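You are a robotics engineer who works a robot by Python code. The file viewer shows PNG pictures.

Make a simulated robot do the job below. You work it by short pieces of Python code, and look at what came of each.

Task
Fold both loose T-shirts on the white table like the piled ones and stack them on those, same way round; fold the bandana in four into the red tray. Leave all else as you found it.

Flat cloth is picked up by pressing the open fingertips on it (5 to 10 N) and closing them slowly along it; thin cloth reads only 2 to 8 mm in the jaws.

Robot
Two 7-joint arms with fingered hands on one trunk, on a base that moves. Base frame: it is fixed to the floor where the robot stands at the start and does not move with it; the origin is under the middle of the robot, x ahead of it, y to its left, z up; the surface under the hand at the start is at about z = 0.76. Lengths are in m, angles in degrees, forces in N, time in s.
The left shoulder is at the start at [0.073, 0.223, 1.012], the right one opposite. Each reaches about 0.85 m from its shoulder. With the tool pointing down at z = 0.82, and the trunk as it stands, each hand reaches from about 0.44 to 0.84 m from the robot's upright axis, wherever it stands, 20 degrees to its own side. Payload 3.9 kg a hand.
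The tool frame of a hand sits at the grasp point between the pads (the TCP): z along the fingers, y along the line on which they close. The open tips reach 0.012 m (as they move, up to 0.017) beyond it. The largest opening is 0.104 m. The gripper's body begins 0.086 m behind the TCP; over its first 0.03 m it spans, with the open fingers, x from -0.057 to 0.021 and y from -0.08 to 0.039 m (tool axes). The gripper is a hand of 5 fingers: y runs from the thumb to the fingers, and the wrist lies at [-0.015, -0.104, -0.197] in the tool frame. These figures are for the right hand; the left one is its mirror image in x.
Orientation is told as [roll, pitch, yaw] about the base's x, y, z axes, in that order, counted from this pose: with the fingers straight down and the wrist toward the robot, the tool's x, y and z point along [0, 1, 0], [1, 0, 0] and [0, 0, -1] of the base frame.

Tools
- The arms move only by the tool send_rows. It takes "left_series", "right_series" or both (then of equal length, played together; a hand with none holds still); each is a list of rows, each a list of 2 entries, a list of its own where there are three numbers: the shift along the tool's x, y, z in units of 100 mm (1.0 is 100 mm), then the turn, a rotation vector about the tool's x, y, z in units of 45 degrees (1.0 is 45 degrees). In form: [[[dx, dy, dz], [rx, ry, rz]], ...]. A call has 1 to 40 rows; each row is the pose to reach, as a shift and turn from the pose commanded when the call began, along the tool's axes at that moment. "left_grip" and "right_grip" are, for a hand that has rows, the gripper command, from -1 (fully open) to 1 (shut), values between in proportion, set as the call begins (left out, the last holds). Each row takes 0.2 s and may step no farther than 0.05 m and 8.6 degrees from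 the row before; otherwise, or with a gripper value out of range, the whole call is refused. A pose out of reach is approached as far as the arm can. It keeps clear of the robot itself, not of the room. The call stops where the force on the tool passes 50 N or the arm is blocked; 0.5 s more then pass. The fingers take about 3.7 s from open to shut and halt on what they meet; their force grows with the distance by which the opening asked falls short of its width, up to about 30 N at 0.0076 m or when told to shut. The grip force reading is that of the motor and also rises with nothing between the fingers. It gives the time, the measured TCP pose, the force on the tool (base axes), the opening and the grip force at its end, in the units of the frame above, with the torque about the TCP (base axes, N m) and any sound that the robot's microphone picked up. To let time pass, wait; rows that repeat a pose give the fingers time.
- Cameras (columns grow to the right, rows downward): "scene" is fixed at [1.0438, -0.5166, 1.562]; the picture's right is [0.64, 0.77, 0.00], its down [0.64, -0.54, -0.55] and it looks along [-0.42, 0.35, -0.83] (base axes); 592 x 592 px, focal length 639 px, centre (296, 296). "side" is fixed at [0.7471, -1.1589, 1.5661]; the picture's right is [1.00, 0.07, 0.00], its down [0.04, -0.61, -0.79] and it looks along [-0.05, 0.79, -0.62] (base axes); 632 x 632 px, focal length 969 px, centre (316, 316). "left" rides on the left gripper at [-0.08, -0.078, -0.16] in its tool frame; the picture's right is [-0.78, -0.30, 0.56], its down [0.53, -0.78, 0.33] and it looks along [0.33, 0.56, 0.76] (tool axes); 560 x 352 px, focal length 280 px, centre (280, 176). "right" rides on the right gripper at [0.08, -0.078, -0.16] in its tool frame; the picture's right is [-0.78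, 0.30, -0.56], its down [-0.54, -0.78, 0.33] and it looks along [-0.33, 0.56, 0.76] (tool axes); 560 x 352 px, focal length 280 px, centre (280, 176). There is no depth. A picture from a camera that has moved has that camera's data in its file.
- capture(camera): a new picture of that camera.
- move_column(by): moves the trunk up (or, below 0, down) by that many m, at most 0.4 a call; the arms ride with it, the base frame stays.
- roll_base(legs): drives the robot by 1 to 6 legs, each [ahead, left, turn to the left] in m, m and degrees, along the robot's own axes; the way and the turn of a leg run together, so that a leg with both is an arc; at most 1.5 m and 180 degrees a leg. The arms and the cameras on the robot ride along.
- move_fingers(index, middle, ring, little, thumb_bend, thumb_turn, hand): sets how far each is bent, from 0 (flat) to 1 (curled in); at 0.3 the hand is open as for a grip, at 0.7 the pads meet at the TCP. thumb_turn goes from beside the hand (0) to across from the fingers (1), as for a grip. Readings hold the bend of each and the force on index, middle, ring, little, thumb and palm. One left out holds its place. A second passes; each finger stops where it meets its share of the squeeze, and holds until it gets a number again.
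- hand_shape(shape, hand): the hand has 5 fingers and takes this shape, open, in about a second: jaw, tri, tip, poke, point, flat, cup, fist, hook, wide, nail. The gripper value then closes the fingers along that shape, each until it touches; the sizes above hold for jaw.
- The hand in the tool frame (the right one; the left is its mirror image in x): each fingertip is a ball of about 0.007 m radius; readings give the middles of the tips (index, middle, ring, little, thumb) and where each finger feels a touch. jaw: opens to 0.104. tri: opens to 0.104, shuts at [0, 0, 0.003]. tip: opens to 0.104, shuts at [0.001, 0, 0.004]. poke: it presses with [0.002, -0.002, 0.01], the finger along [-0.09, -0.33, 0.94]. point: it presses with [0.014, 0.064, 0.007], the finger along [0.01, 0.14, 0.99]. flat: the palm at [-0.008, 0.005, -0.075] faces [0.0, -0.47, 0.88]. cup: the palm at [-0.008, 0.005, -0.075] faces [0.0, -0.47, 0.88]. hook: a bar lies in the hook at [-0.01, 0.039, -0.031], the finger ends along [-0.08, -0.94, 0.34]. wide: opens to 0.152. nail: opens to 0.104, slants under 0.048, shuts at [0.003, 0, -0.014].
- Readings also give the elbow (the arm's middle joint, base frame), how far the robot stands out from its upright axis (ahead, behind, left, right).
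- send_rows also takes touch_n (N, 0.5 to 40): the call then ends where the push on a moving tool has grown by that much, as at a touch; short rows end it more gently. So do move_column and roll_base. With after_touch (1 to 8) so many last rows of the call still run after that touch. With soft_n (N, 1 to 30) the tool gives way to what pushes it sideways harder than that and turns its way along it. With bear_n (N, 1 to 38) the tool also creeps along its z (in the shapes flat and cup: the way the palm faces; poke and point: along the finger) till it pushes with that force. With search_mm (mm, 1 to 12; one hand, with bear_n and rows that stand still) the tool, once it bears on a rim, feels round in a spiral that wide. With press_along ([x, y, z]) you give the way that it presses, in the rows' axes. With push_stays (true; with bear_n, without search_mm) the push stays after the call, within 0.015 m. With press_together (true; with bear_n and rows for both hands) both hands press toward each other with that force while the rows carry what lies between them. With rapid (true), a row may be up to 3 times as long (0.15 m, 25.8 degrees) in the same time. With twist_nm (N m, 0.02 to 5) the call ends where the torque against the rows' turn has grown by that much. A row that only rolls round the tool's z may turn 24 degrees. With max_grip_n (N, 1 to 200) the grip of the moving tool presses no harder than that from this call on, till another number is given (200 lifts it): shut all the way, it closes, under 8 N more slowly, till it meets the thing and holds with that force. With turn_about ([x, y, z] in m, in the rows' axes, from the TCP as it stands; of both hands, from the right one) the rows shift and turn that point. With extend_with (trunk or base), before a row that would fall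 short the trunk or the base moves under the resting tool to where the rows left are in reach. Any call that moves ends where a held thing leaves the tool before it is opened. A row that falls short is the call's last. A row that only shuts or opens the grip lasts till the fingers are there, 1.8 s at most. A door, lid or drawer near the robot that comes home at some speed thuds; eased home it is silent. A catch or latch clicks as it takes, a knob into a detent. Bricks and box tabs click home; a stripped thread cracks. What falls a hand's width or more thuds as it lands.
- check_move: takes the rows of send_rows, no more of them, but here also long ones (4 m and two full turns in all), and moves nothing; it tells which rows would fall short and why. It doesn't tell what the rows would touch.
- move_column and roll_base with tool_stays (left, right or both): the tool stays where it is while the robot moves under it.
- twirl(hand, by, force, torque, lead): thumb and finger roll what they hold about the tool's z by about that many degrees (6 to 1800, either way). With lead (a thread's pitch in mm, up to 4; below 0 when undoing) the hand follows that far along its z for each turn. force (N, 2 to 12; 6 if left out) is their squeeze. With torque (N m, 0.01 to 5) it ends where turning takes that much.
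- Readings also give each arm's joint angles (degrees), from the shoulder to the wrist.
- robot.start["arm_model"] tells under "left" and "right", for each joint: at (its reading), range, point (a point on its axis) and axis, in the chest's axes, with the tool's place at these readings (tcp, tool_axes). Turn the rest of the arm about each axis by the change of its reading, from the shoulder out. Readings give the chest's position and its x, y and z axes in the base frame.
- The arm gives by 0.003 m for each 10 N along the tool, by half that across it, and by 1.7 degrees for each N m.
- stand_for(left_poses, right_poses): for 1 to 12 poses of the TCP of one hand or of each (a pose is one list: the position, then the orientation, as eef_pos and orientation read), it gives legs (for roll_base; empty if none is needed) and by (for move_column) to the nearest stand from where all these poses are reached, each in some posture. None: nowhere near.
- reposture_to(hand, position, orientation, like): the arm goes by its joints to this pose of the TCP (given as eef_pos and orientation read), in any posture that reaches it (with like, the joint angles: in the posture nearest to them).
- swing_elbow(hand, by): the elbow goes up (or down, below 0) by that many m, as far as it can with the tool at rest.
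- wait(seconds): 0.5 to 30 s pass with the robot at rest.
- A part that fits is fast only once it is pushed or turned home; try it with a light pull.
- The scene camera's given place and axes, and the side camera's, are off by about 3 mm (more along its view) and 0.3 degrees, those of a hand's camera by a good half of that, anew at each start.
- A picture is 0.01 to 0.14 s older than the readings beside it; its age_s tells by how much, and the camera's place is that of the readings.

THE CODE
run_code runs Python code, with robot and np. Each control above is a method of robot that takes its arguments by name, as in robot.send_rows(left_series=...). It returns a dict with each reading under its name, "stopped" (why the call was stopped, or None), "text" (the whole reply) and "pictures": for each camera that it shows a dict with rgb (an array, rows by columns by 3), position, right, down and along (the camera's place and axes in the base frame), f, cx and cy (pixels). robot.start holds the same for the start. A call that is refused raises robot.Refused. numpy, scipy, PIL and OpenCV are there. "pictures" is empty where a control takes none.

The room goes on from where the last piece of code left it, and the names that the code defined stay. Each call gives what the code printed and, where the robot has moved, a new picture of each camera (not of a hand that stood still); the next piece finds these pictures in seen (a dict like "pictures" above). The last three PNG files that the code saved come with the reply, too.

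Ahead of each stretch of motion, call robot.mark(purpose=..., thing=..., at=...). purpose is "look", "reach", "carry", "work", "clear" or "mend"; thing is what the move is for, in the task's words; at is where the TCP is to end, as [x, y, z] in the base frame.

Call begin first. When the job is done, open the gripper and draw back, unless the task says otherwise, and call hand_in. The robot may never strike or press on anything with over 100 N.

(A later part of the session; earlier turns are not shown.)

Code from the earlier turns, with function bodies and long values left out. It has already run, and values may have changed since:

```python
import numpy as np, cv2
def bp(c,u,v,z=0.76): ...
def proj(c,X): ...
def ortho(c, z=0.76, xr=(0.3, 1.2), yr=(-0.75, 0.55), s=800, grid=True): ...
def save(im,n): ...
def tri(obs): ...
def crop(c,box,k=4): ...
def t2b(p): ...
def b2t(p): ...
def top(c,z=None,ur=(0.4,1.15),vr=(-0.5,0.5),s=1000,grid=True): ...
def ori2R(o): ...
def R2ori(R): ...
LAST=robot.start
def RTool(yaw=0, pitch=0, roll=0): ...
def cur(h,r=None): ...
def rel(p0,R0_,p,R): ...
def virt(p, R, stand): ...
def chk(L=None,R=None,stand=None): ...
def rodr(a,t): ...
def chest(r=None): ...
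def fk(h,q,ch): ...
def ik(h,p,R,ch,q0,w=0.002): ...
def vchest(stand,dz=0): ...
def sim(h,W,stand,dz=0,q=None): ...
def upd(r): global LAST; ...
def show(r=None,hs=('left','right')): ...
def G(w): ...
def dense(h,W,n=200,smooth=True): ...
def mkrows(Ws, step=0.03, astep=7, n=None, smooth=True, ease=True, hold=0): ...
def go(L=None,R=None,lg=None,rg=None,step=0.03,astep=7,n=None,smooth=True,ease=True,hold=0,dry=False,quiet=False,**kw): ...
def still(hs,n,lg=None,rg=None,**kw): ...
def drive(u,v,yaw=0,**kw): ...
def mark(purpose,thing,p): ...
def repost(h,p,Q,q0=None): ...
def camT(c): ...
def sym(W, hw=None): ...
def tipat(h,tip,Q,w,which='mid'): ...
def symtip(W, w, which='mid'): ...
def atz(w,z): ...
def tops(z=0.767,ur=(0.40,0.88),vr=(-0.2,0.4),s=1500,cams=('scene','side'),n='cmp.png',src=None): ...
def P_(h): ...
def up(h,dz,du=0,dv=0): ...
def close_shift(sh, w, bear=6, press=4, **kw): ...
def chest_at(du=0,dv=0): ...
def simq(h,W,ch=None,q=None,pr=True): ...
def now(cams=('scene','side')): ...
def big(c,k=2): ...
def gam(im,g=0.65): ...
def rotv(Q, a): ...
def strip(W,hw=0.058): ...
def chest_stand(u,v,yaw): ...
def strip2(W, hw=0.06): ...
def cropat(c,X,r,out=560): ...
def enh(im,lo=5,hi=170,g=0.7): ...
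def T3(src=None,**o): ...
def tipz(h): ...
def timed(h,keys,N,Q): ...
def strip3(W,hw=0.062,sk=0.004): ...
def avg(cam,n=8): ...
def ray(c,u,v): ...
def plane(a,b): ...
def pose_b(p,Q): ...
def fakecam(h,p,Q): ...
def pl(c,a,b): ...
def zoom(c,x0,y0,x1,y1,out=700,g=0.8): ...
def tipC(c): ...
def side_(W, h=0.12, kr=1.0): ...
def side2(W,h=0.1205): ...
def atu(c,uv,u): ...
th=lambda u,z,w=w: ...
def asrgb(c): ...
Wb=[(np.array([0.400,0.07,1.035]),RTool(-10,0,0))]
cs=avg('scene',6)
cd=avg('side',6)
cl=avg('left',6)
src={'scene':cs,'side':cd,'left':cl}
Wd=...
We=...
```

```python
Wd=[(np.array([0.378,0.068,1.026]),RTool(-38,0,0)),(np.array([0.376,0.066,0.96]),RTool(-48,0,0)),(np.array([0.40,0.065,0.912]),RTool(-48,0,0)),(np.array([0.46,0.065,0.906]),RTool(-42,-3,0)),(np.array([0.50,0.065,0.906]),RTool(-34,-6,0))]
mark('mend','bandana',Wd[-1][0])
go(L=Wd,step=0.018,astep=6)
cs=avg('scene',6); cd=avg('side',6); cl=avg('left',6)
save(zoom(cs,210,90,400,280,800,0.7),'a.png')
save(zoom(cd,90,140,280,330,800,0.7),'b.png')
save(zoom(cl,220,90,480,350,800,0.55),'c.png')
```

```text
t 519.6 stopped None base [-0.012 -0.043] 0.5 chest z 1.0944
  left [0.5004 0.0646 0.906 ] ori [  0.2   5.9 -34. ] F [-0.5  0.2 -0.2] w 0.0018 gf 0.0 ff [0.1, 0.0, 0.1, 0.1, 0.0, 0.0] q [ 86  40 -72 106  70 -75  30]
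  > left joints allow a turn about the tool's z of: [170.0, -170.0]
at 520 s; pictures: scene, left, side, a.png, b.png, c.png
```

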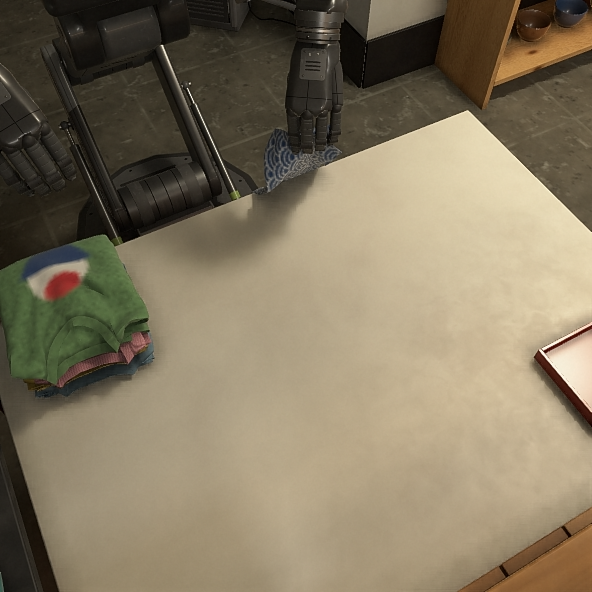

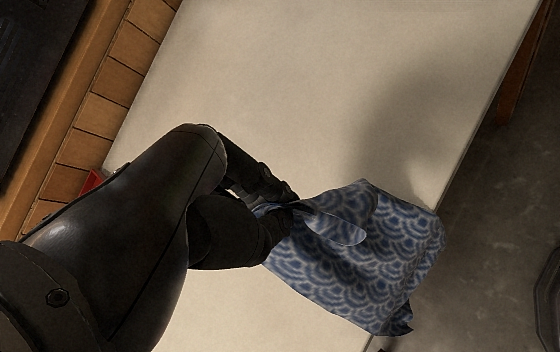

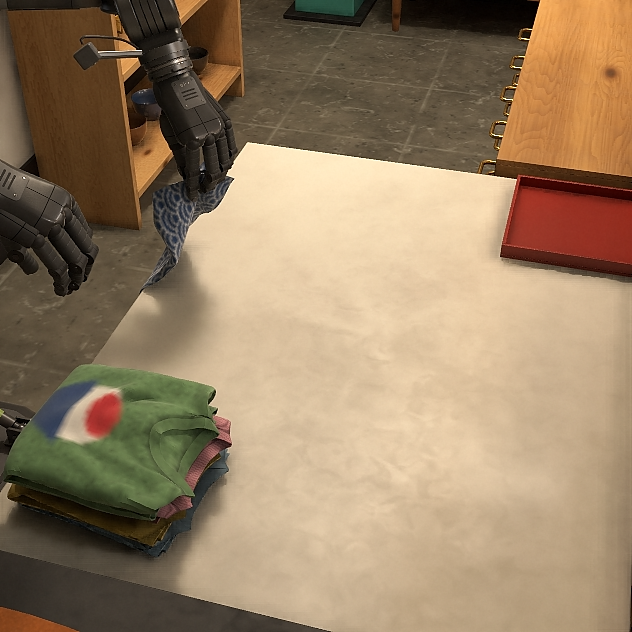

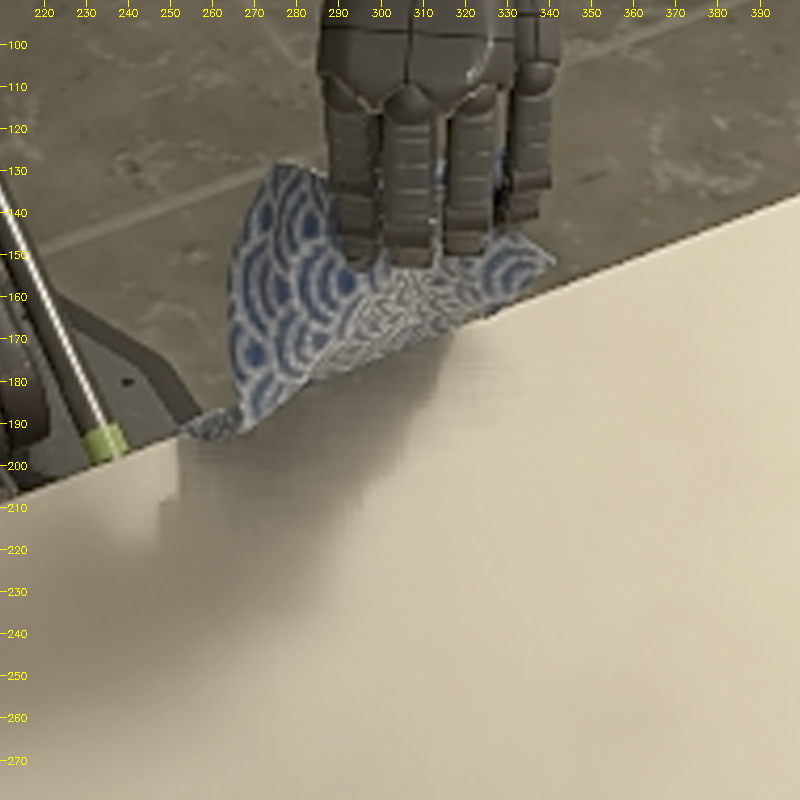

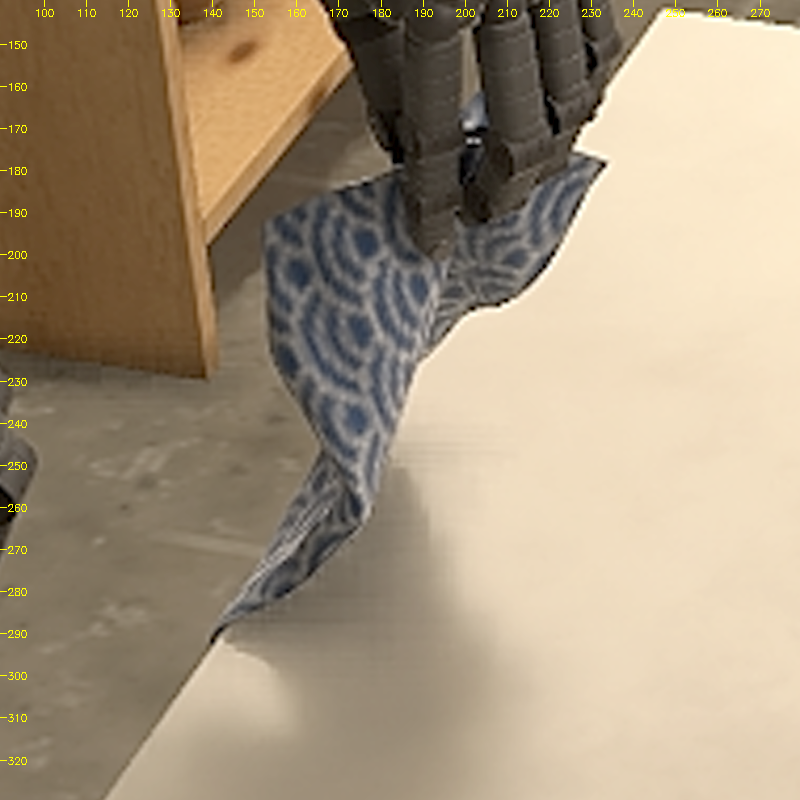

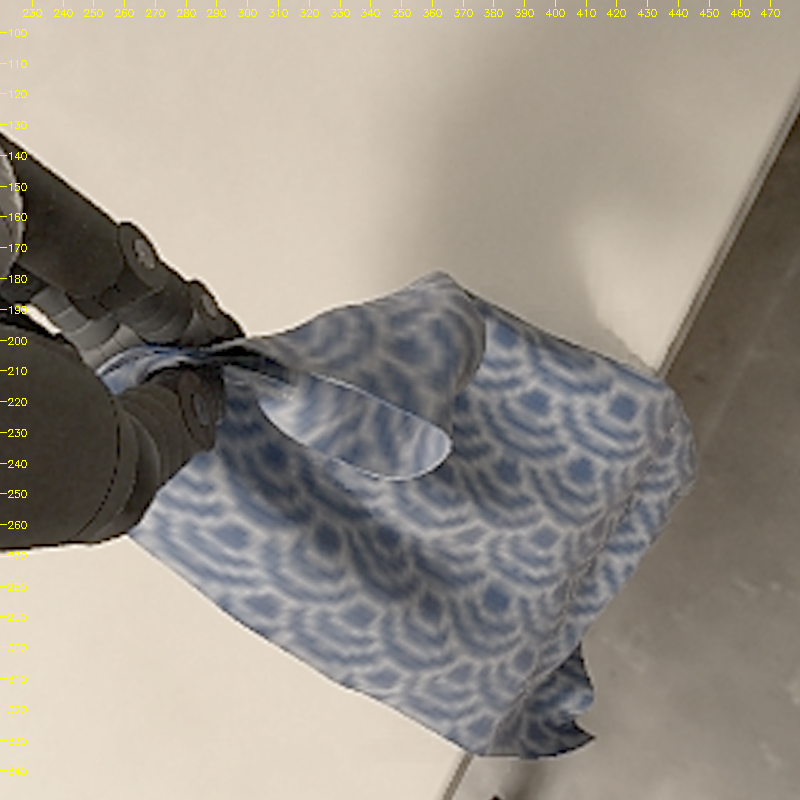

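```python
We=[(np.array([0.545,0.063,0.893]),RTool(-18,-10,0)),(np.array([0.59,0.061,0.86]),RTool(-5,-16,0)),(np.array([0.622,0.060,0.825]),RTool(2,-20,0))]
mark('mend','bandana',We[-1][0])
go(L=We,step=0.016,astep=5)
cs=avg('scene',6); cd=avg('side',6); cl=avg('left',6)
save(zoom(cs,230,120,420,310,800,0.7),'a.png')
save(zoom(cd,120,160,310,350,800,0.7),'b.png')
save(zoom(cl,220,110,500,351,900,0.55),'c.png')
```

```text
t 522.9 stopped None base [-0.012 -0.043] 0.5 chest z 1.0953
  left [0.6212 0.0596 0.8251] ori [-0.  20.3  2. ] F [-0.   0.5  0. ] w 0.0018 gf 0.1 ff [0.0, 0.0, 0.0, 0.0, 0.0, 0.1] q [ 86  16 -78  59  65 -80  43]
  > left joints allow a turn about the tool's z of: [60.0, -50.0]
at 523 s; pictures: scene, left, side, a.png, b.png, c.png
```

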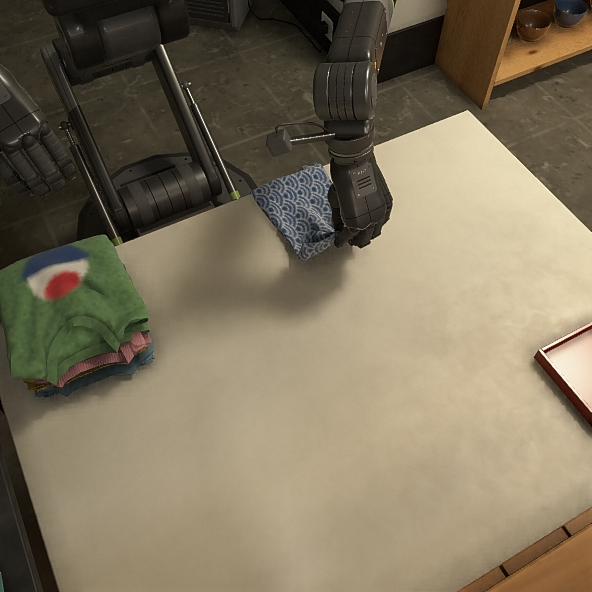

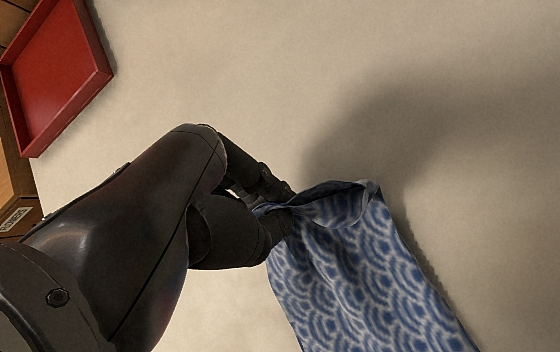

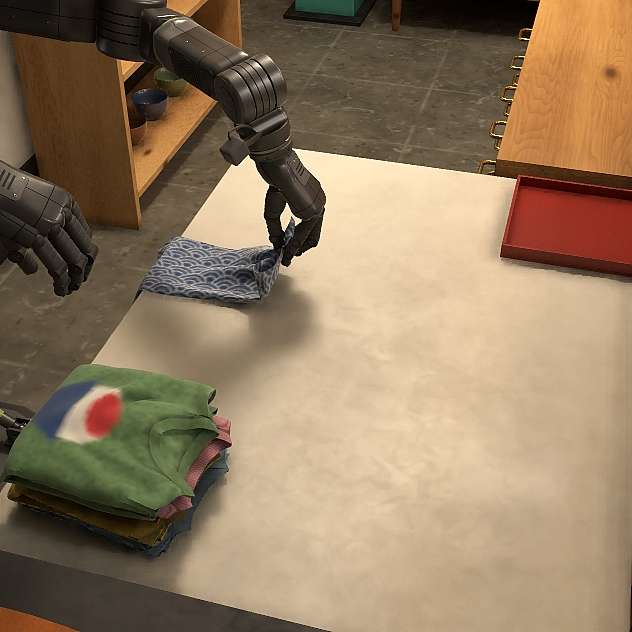

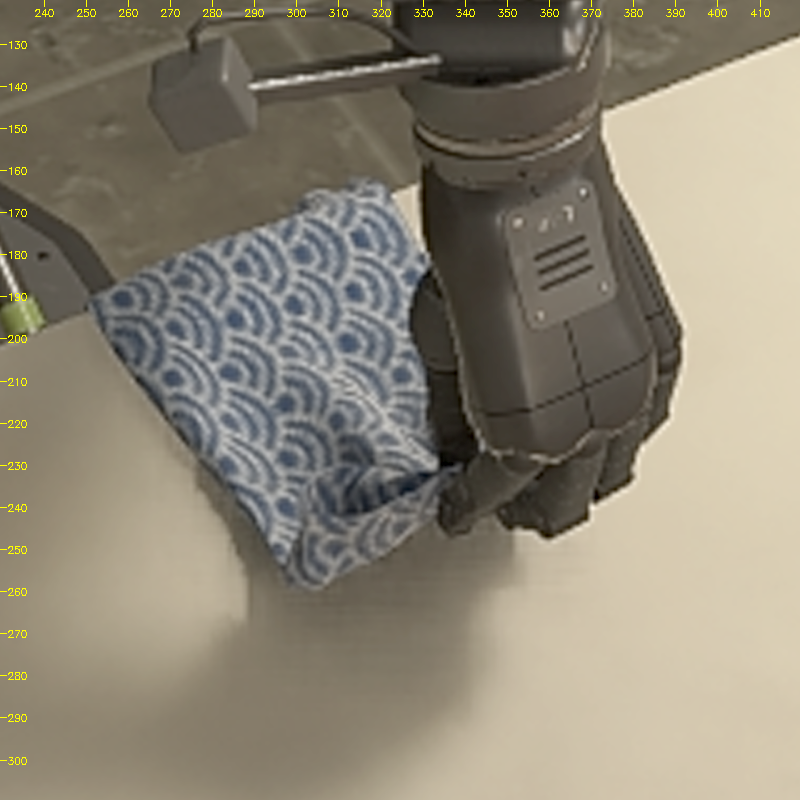

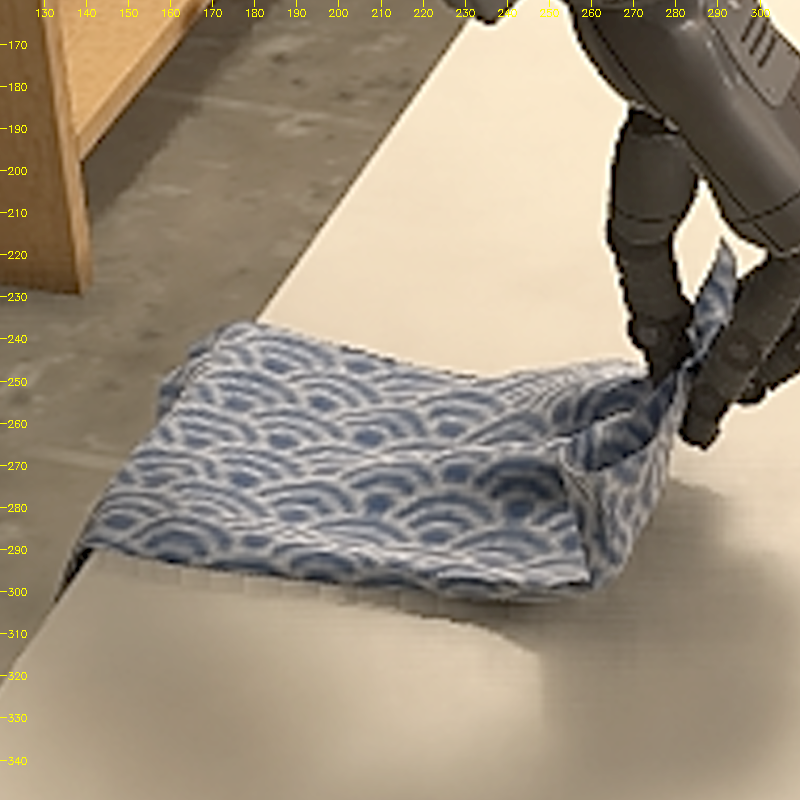

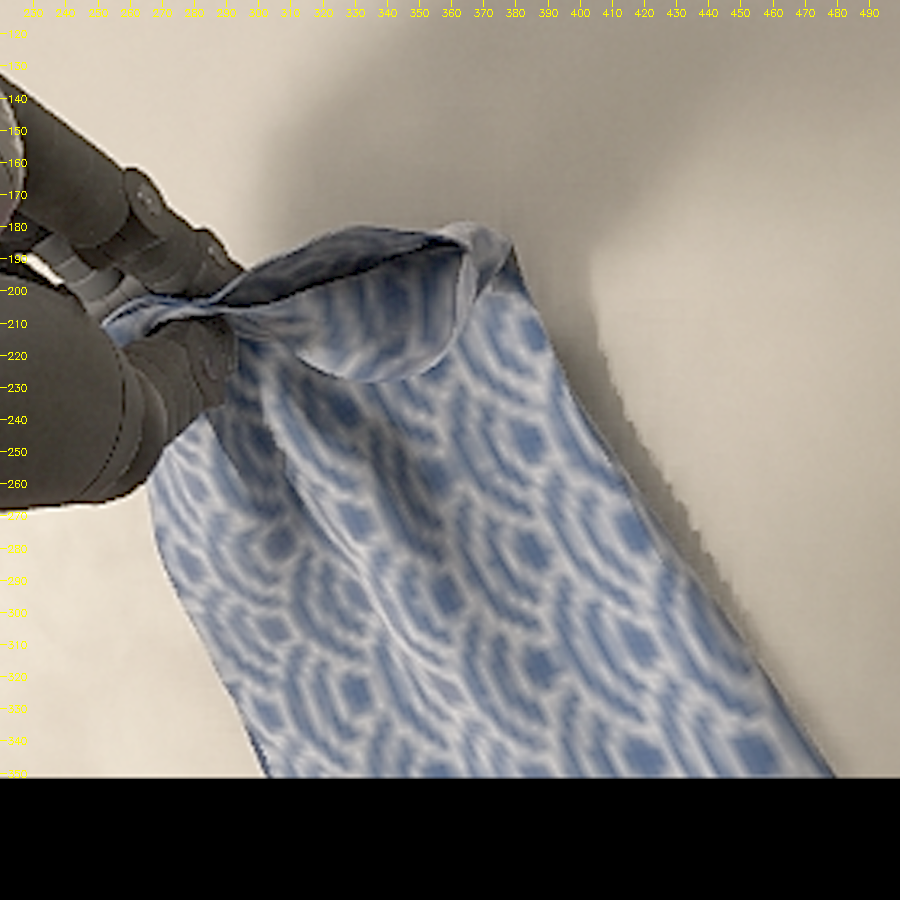

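```python
cr=avg('right',6)
save(gam(cr['rgb'],0.7) if False else cr['rgb'],'a.png')
print(proj(camT(cr),np.array([0.445,0.06,0.762])))
save(top(cs,0.768,(0.38,0.72),(-0.06,0.2),2500),'b.png')
save(top(cd,0.768,(0.38,0.72),(-0.06,0.2),2500),'c.png')
```

```text
[-71.04535983 152.84916057]
at 523 s; pictures: a.png, b.png, c.png
```

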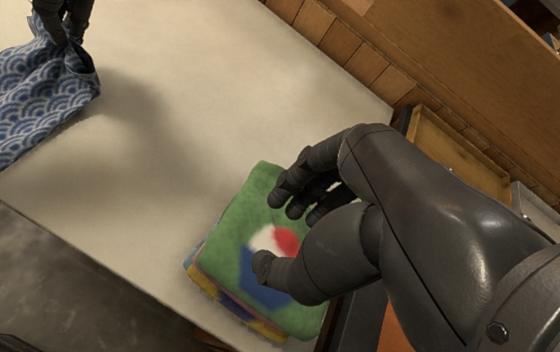

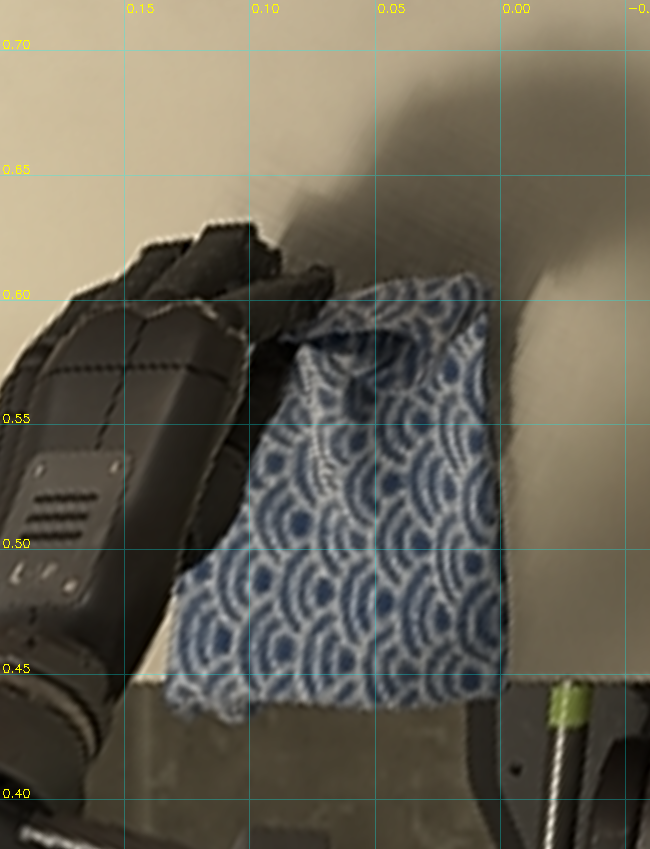

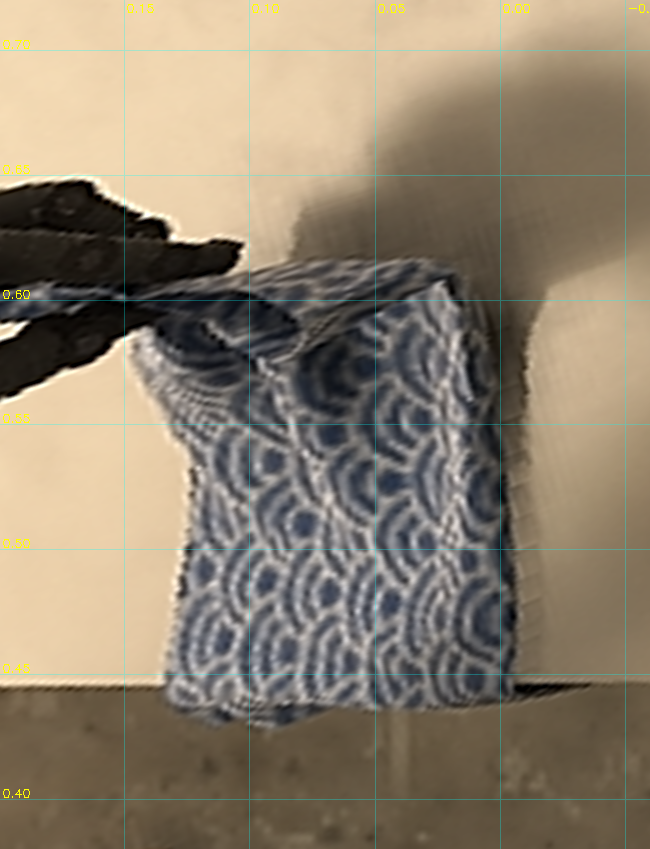

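```python
W1=[(np.array([0.644,0.058,0.797]),RTool(3,-21,0))]
mark('mend','bandana',W1[-1][0])
go(L=W1,step=0.012,astep=5,quiet=True)
mark('clear','bandana',np.array([0.70,0.07,0.86]))
go(L=[(np.array([0.648,0.058,0.797]),RTool(3,-19,0))],n=4,lg=G(0.028),quiet=True)
print(LAST['left_fingertips'],LAST['left_shape'])
go(L=[(np.array([0.68,0.058,0.791]),RTool(3,-8,0)),(np.array([0.715,0.058,0.790]),RTool(3,4,0)),(np.array([0.725,0.065,0.82]),RTool(2,10,0)),(np.array([0.70,0.08,0.87]),RTool(0,10,0))],step=0.016,astep=5)
cs=avg('scene',6); cd=avg('side',6); cl=avg('left',6)
save(zoom(cs,230,130,420,320,800,0.7),'a.png')
save(zoom(cd,120,160,350,350,900,0.7),'b.png')
save(zoom(cl,220,110,560,351,900,0.6),'c.png')
```

```text
[[-0.0058, 0.0208, 0.0041], [0.0104, 0.0213, 0.0035], [0.0279, 0.0222, 0.0], [0.0427, 0.0235, -0.0118], [0.0, -0.0227, 0.0028]] jaw
t 528.5 stopped None base [-0.012 -0.043] 0.5 chest z 1.0954
  left [0.7    0.0803 0.87  ] ori [ -0.3 -10.1   0.4] F [-0.3  0.1 -0.2] w 0.03 gf 0.1 ff [0.0, 0.0, 0.1, 0.0, 0.0, 0.0] q [ 86  24 -80  71  43 -60  55]
  > left joints allow a turn about the tool's z of: [70.0, -70.0]
at 529 s; pictures: scene, left, side, a.png, b.png, c.png
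```

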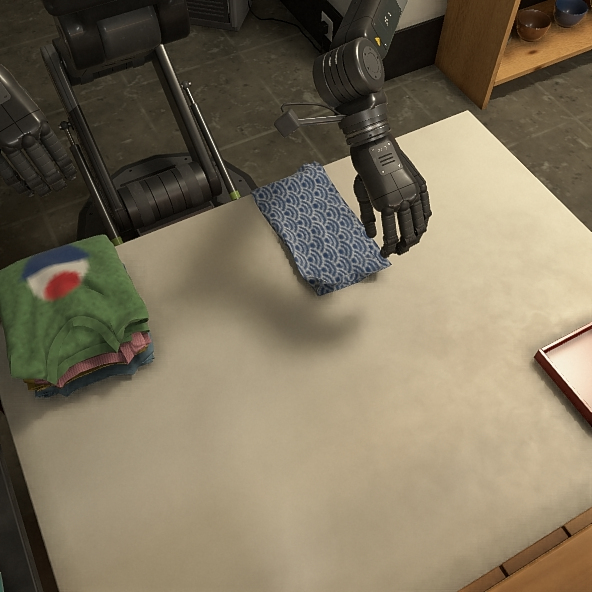

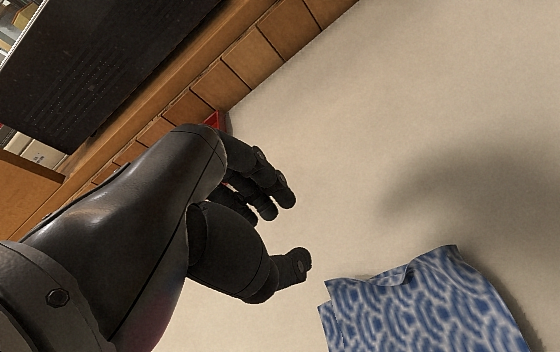

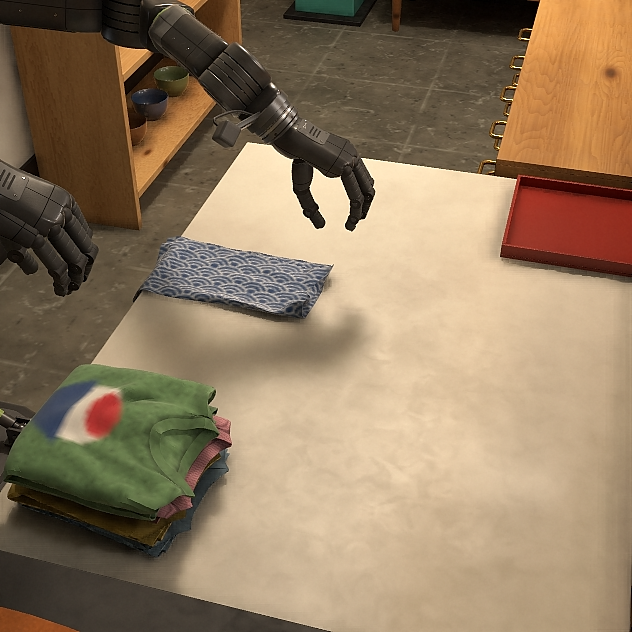

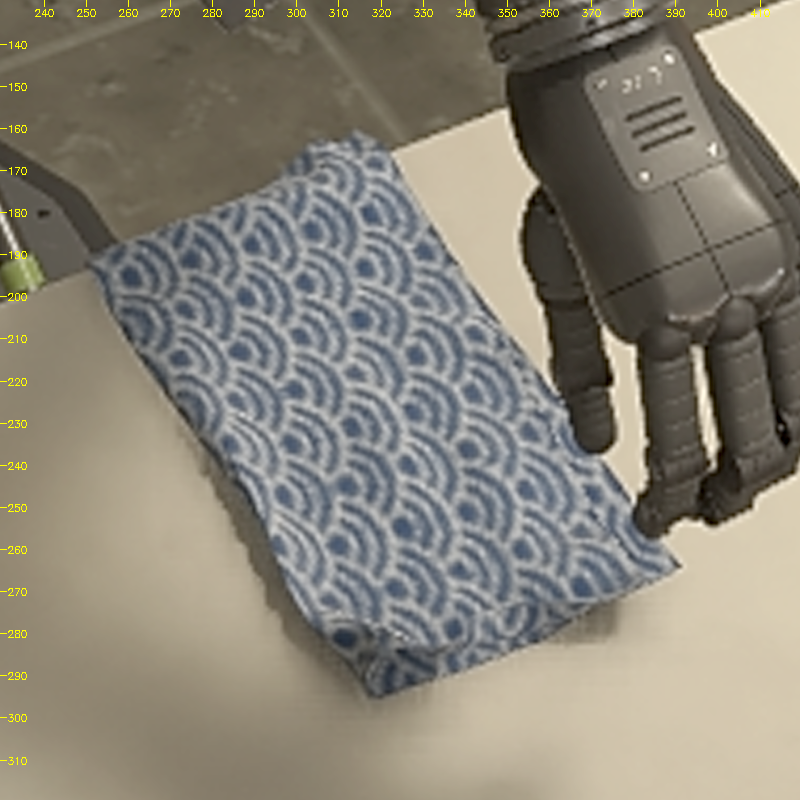

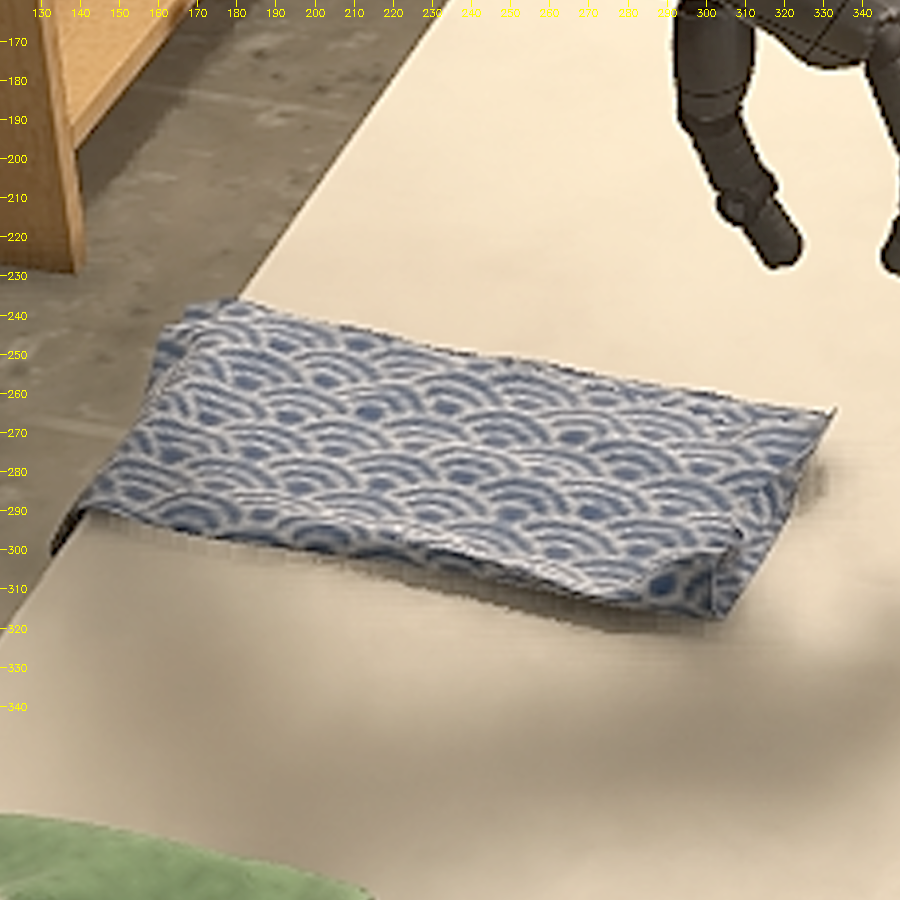

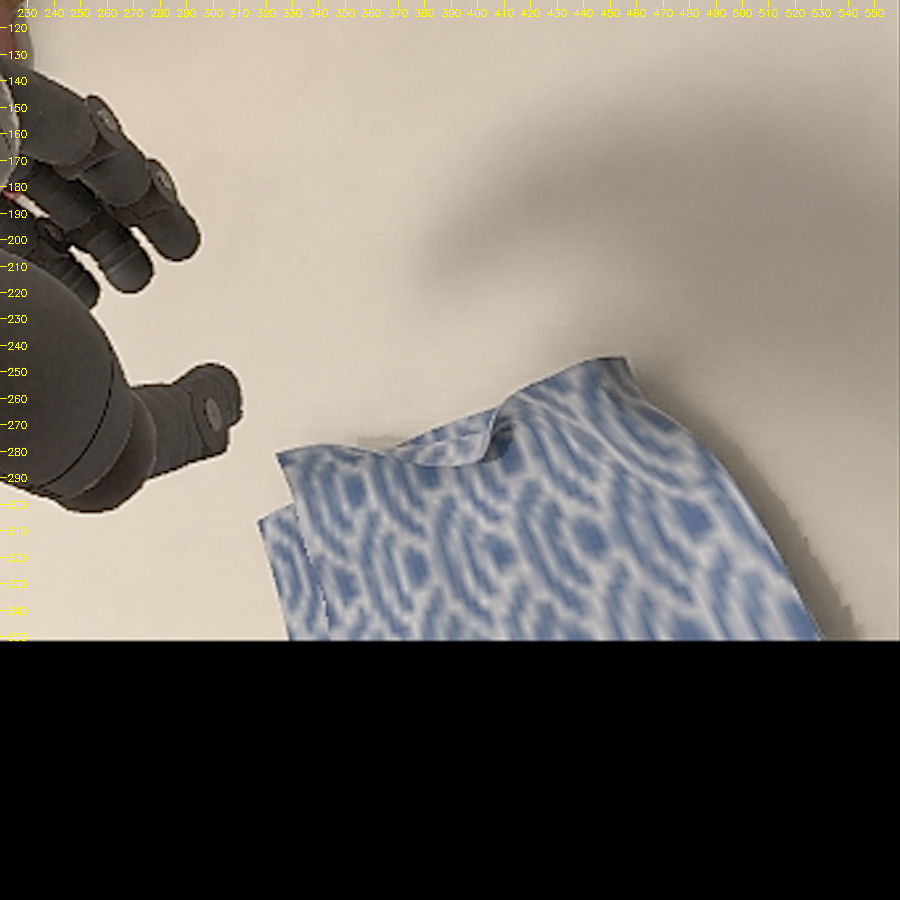

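```python
save(top(cs,0.768,(0.38,0.72),(-0.06,0.2),2500),'a.png')
save(top(cd,0.768,(0.38,0.72),(-0.06,0.2),2500),'b.png')
save(zoom(cd,490,165,632,290,1000,0.9),'c.png')
src={'scene':cs,'side':cd,'left':cl}
print('far fold',T3(src,scene=(319,295),side=(304,317),left=(456,244)))
print('far open top',T3(src,scene=(376,271),side=(326,274),left=(324,281)))
print('far open bottom',T3(src,scene=(391,264),side=(333,264),left=(317,306)))
```

```text
[ 0.679 -0.004  0.771] [[-1.1, 0.5], [0.2, -0.5], [-1.7, 0.7]]
far fold [ 0.67903186 -0.0039103   0.7706367 ]
[0.687 0.095 0.78 ] [[2.1, -0.7], [3.5, -3.7], [11.3, 3.2]]
far open top [0.68665294 0.09530331 0.7798265 ]
[0.681 0.124 0.77 ] [[0.6, 0.5], [-1.8, 0.2], [-1.2, -1.5]]
far open bottom [0.68138314 0.12424712 0.76970114]
at 529 s; pictures: a.png, b.png, c.png
```

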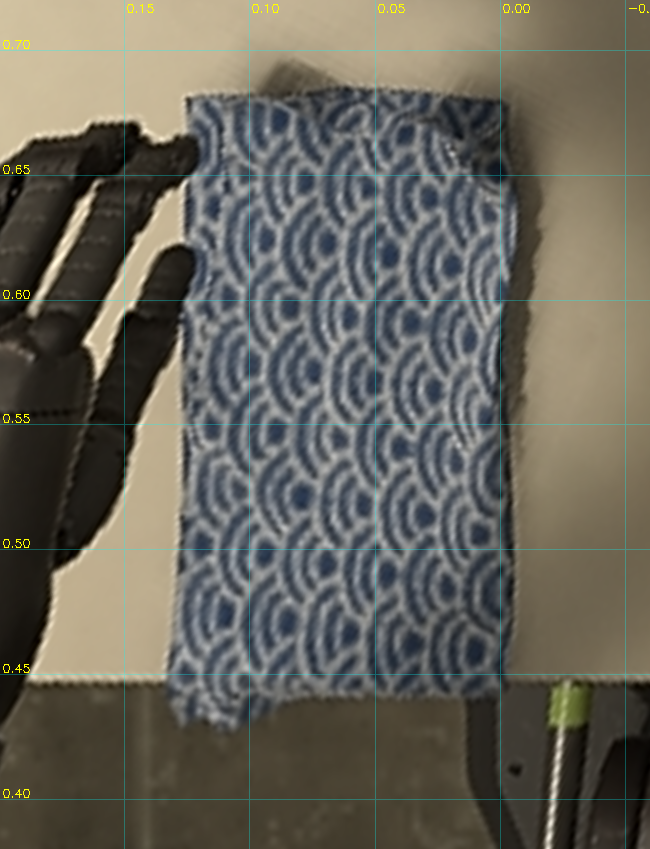

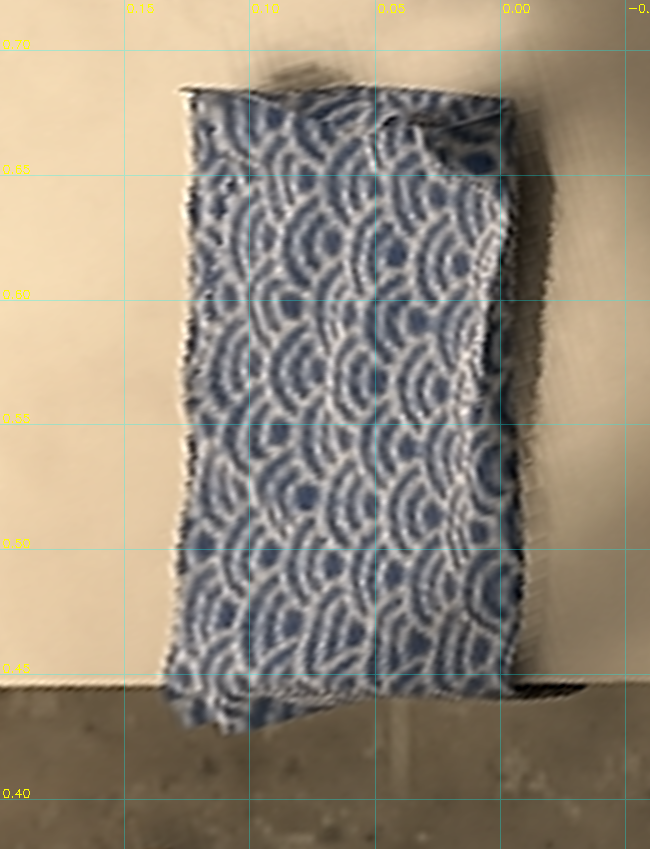

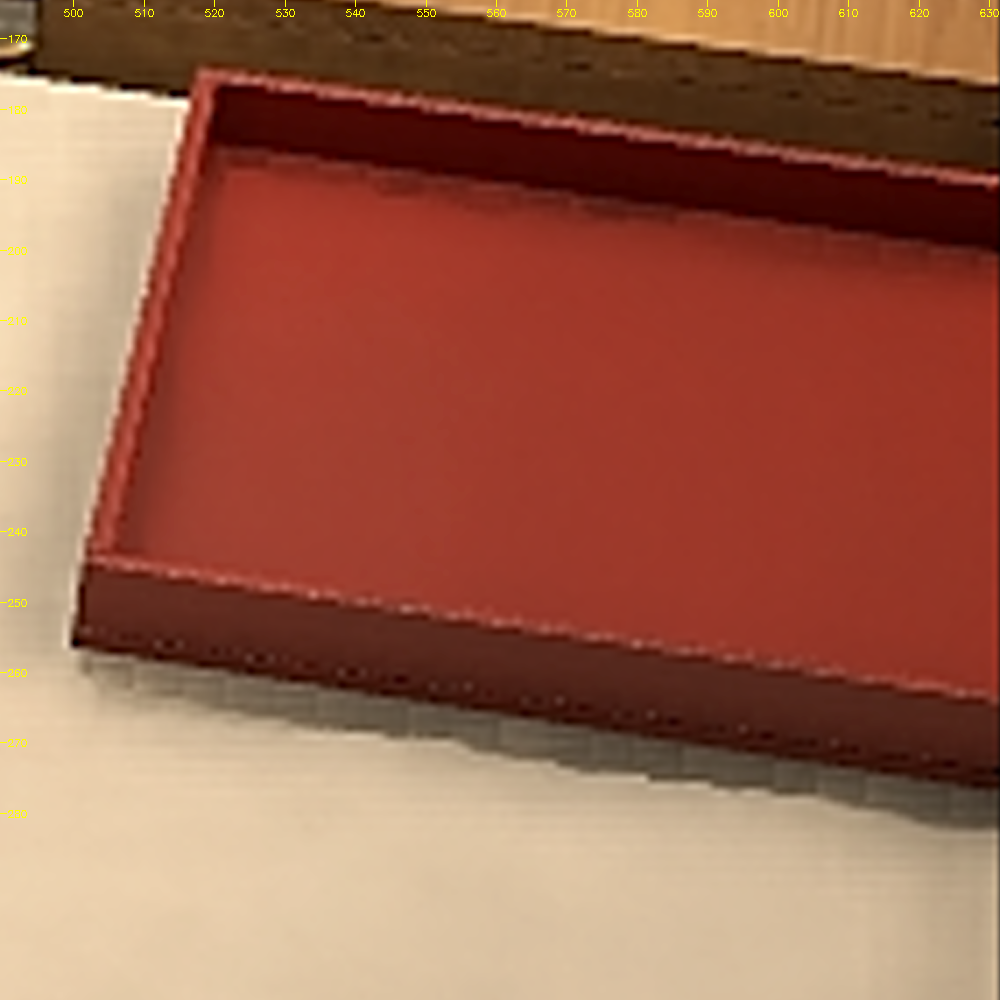

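```python
cT=camT(cd); sT=camT(cs)
print('bottom near-right',bp(cT,500,256,0.762))
print('bottom right far px',bp(cT,631,275.5,0.762))
print('top near-right',T3(src,scene=(533.5,356),side=(502,243)))
for z in (0.785,0.79):
    print(z,'top nr',bp(cT,502,243,z),'top nl',bp(cT,517.7,174.5,z),'right far',bp(cT,631,262.5,z),'left far',bp(cT,631,189.5,z))
print('inner floor nl',bp(cT,519.5,185,0.768),'inner floor left far',bp(cT,631,200,0.768))
save(zoom(cs,520,310,592,440,900,0.9),'a.png')
from scipy.spatial.transform import Rotation as Rot
def QH(h,pitch,al=26,yaw=0):
    # splay about the tool's y so that the wrist leans outward
    R0=RTool(yaw,pitch,0)
    for s in (1,-1):
        R=R0@Rot.from_euler('y',s*al,degrees=True).as_matrix()
        out=-(R[:,2]@R0[:,0])   # wrist offset along tool x (= left)
        if (out>0)==(h=='left'): return R
print(np.round(RTool(0,0,0),2)); print(np.round(QH('left',0),2)); print(np.round(QH('right',84),2))
print(chest_stand(0.33,0.06,10))
```

```text
bottom near-right [0.91043946 0.22297427 0.762     ]
bottom right far px [1.09603905 0.22516764 0.762     ]
[0.915 0.196 0.801] [[-0.6, -2.0], [1.7, 1.1]]
top near-right [0.91456286 0.19562267 0.80127412]
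0.785 top nr [0.91067732 0.22271827 0.785     ] top nl [0.90932958 0.42816151 0.785     ] right far [1.09163169 0.22317194 0.785     ] left far [1.08588775 0.42974286 0.785     ]
0.79 top nr [0.911079  0.2150415 0.79     ] top nl [0.90973989 0.41916965 0.79      ] right far [1.09087505 0.21549227 0.79      ] left far [1.08516787 0.42074088 0.79      ]
inner floor nl [0.91470052 0.42544899 0.768     ] inner floor left far [1.08926167 0.42703526 0.768     ]
Traceback (most recent call last):
  File "code188", line 17, in <module>
    print(np.round(RTool(0,0,0),2)); print(np.round(QH('left',0),2)); print(np.round(QH('right',84),2))
          ~~~~~~~~^^^^^^^^^^^^^^^^
TypeError: Argument 'other' has incorrect type (expected scipy.spatial.transform._rotation.Rotation, got float)
at 529 s; pictures: a.png
```

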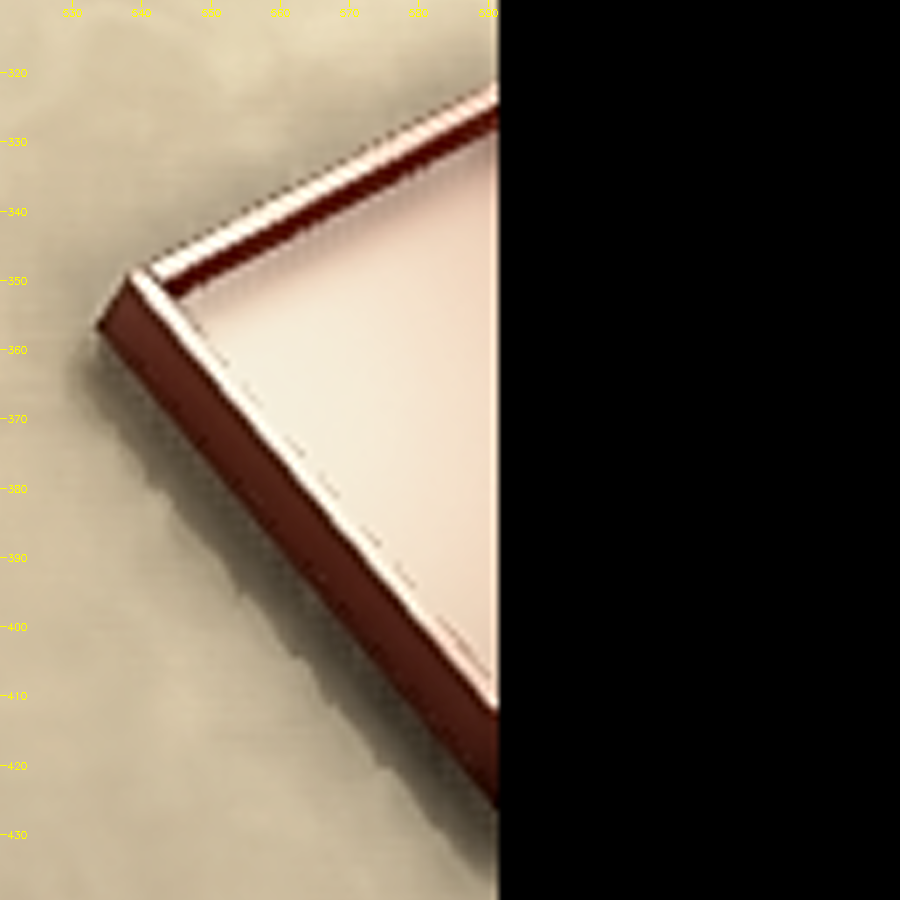

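```python
def QH(h,pitch,al=26,yaw=0):
    R0=RTool(yaw,pitch,0); M0=R0.as_matrix()
    for s in (1,-1):
        R=R0*Rot.from_euler('y',s*al,degrees=True)
        out=-(R.as_matrix()[:,2]@M0[:,0])
        if (out>0)==(h=='left'): return R
print(np.round(QH('left',0).as_matrix(),2)); print(np.round(QH('right',84).as_matrix(),2))
print(chest_stand(0.33,0.06,10))
WR={'left':np.array([0.015,-0.104,-0.197]),'right':np.array([-0.015,-0.104,-0.197])}
vT=0.325
def pair(u,z,pitch,v=vT,d=0.093,al=26):
    return (np.array([u,v+d/2,z]),QH('left',pitch,al)),(np.array([u,v-d/2,z]),QH('right',pitch,al))
path=[(0.93,1.03,15),(1.0,0.97,25),(1.07,0.885,35),(1.03,0.85,35),(0.965,0.80,28)]
for st in [(0.33,0.06,10),(0.33,0.07,15),(0.35,0.07,10)]:
    ch=chest_stand(*st); print('stand',st)
    simq('left',[pair(*p)[0] for p in path],ch)
    simq('right',[pair(*p)[1] for p in path],ch)
```

```text
[[ 0.19  0.98 -0.09]
 [ 0.88 -0.21 -0.43]
 [-0.44 -0.   -0.9 ]]
[[-0.24  0.1   0.97]
 [ 0.97 -0.02  0.24]
 [ 0.05  0.99 -0.09]]
(array([ 0.34281017, -0.01390522,  1.0954    ]), array([[ 9.92400535e-01,  3.41131620e-02,  1.18222529e-01],
       [-3.38711906e-02,  9.99436973e-01, -4.85422736e-03],
       [-1.18300000e-01,  8.00000000e-04,  9.93000000e-01]]))
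stand (0.33, 0.06, 10)
left [0.93  0.372 1.03 ] [ 84  49 -56  85  82 -56  27] err 0.000 0.0 elbow [0.52 0.56 1.05] wrist [0.78 0.47 1.17]
left [1.    0.372 0.97 ] [ 76  41 -56  73  80 -39  13] err 0.000 0.0 elbow [0.54 0.53 1.01] wrist [0.83 0.47 1.08]
left [1.07  0.372 0.885] [ 67  23 -39  47  94 -29 -30] err 0.000 0.0 elbow [0.58 0.45 0.95] wrist [0.89 0.47 0.96]
left [1.03  0.372 0.85 ] [ 58  29 -38  60  90 -26 -24] err 0.000 0.0 elbow [0.54 0.47 0.92] wrist [0.85 0.47 0.93]
left [0.965 0.372 0.8  ] [ 48  37 -40  74  79 -27  -6] err 0.000 0.0 elbow [0.49 0.5  0.9 ] wrist [0.79 0.47 0.9 ]
right [0.93  0.278 1.03 ] [ 94   6 -73  82  36 -76  90] err 0.000 0.0 elbow [ 0.74 -0.11  1.08] wrist [0.78 0.18 1.17]
right [1.    0.278 0.97 ] [ 88   5 -79  72  21 -60  92] err 0.000 0.0 elbow [ 0.74 -0.11  1.05] wrist [0.83 0.18 1.08]
right [1.07  0.278 0.885] [ 80  -1 -82  49  -2 -39 102] err 0.000 0.0 elbow [ 0.72 -0.07  1.  ] wrist [0.89 0.18 0.96]
right [1.03  0.278 0.85 ] [ 73   2 -80  59 -10 -46 105] err 0.000 0.0 elbow [ 0.71 -0.09  0.96] wrist [0.85 0.18 0.93]
right [0.965 0.278 0.8  ] [ 66   4 -80  71  -8 -54 103] err 0.000 0.0 elbow [ 0.7  -0.11  0.93] wrist [0.79 0.18 0.9 ]
stand (0.33, 0.07, 15)
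left [0.93  0.372 1.03 ] [ 85  39 -57  81  80 -56  26] err 0.000 0.0 elbow [0.52 0.55 1.05] wrist [0.78 0.47 1.17]
left [1.    0.372 0.97 ] [ 78  32 -56  68  79 -40  11] err 0.000 0.0 elbow [0.54 0.52 1.01] wrist [0.83 0.47 1.08]
left [1.07  0.372 0.885] [ 71  13 -38  37  95 -31 -37] err 0.000 0.0 elbow [0.59 0.43 0.96] wrist [0.89 0.47 0.96]
left [1.03  0.372 0.85 ] [ 61  20 -39  53  90 -28 -28] err 0.000 0.0 elbow [0.54 0.46 0.92] wrist [0.85 0.47 0.93]
left [0.965 0.372 0.8  ] [ 52  28 -41  69  77 -29  -9] err 0.000 0.0 elbow [0.49 0.49 0.89] wrist [0.79 0.47 0.9 ]
right [0.93  0.278 1.03 ] [ 93  14 -71  89  35 -79  91] err 0.000 0.0 elbow [ 0.76 -0.11  1.08] wrist [0.78 0.18 1.17]
right [1.    0.278 0.97 ] [ 86  14 -77  80  20 -64  92] err 0.000 0.0 elbow [ 0.76 -0.11  1.04] wrist [0.83 0.18 1.08]
right [1.07  0.278 0.885] [ 77   9 -78  60  -3 -44 100] err 0.000 0.0 elbow [ 0.74 -0.09  0.98] wrist [0.89 0.18 0.96]
right [1.03  0.278 0.85 ] [ 70  11 -76  68 -11 -50 102] err 0.000 0.0 elbow [ 0.73 -0.1   0.95] wrist [0.85 0.18 0.93]
right [0.965 0.278 0.8  ] [ 63  12 -75  78  -9 -57 101] err 0.000 0.0 elbow [ 0.71 -0.11  0.91] wrist [0.79 0.18 0.9 ]
stand (0.35, 0.07, 10)
left [0.93  0.372 1.03 ] [ 85  52 -58  91  81 -55  31] err 0.000 0.0 elbow [0.52 0.58 1.06] wrist [0.78 0.47 1.17]
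left [1.    0.372 0.97 ] [ 76  45 -59  80  77 -37  20] err 0.000 0.0 elbow [0.55 0.55 1.02] wrist [0.83 0.47 1.08]
left [1.07  0.372 0.885] [ 65  29 -46  57  91 -25 -18] err 0.000 0.0 elbow [0.58 0.48 0.95] wrist [0.89 0.47 0.96]
left [1.03  0.372 0.85 ] [ 57  34 -46  68  87 -21 -13] err 0.000 0.0 elbow [0.55 0.5  0.92] wrist [0.85 0.47 0.93]
left [0.965 0.372 0.8  ] [ 48  41 -45  80  74 -23   4] err 0.000 0.0 elbow [0.5  0.53 0.91] wrist [0.79 0.47 0.9 ]
right [0.93  0.278 1.03 ] [ 94   8 -73  88  36 -79  92] err 0.000 0.0 elbow [ 0.76 -0.11  1.08] wrist [0.78 0.18 1.17]
right [1.    0.278 0.97 ] [ 88   8 -79  79  20 -64  94] err 0.000 0.0 elbow [ 0.76 -0.11  1.04] wrist [0.83 0.18 1.08]
right [1.07  0.278 0.885] [ 78   3 -81  59  -3 -44 102] err 0.000 0.0 elbow [ 0.74 -0.09  0.99] wrist [0.89 0.18 0.96]
right [1.03  0.278 0.85 ] [ 71   5 -80  67 -10 -50 104] err 0.000 0.0 elbow [ 0.73 -0.1   0.95] wrist [0.85 0.18 0.93]
right [0.965 0.278 0.8  ] [ 64   7 -79  77  -9 -58 102] err 0.000 0.0 elbow [ 0.71 -0.11  0.92] wrist [0.79 0.18 0.9 ]
at 529 s; pictures: none, as the robot has not moved
```

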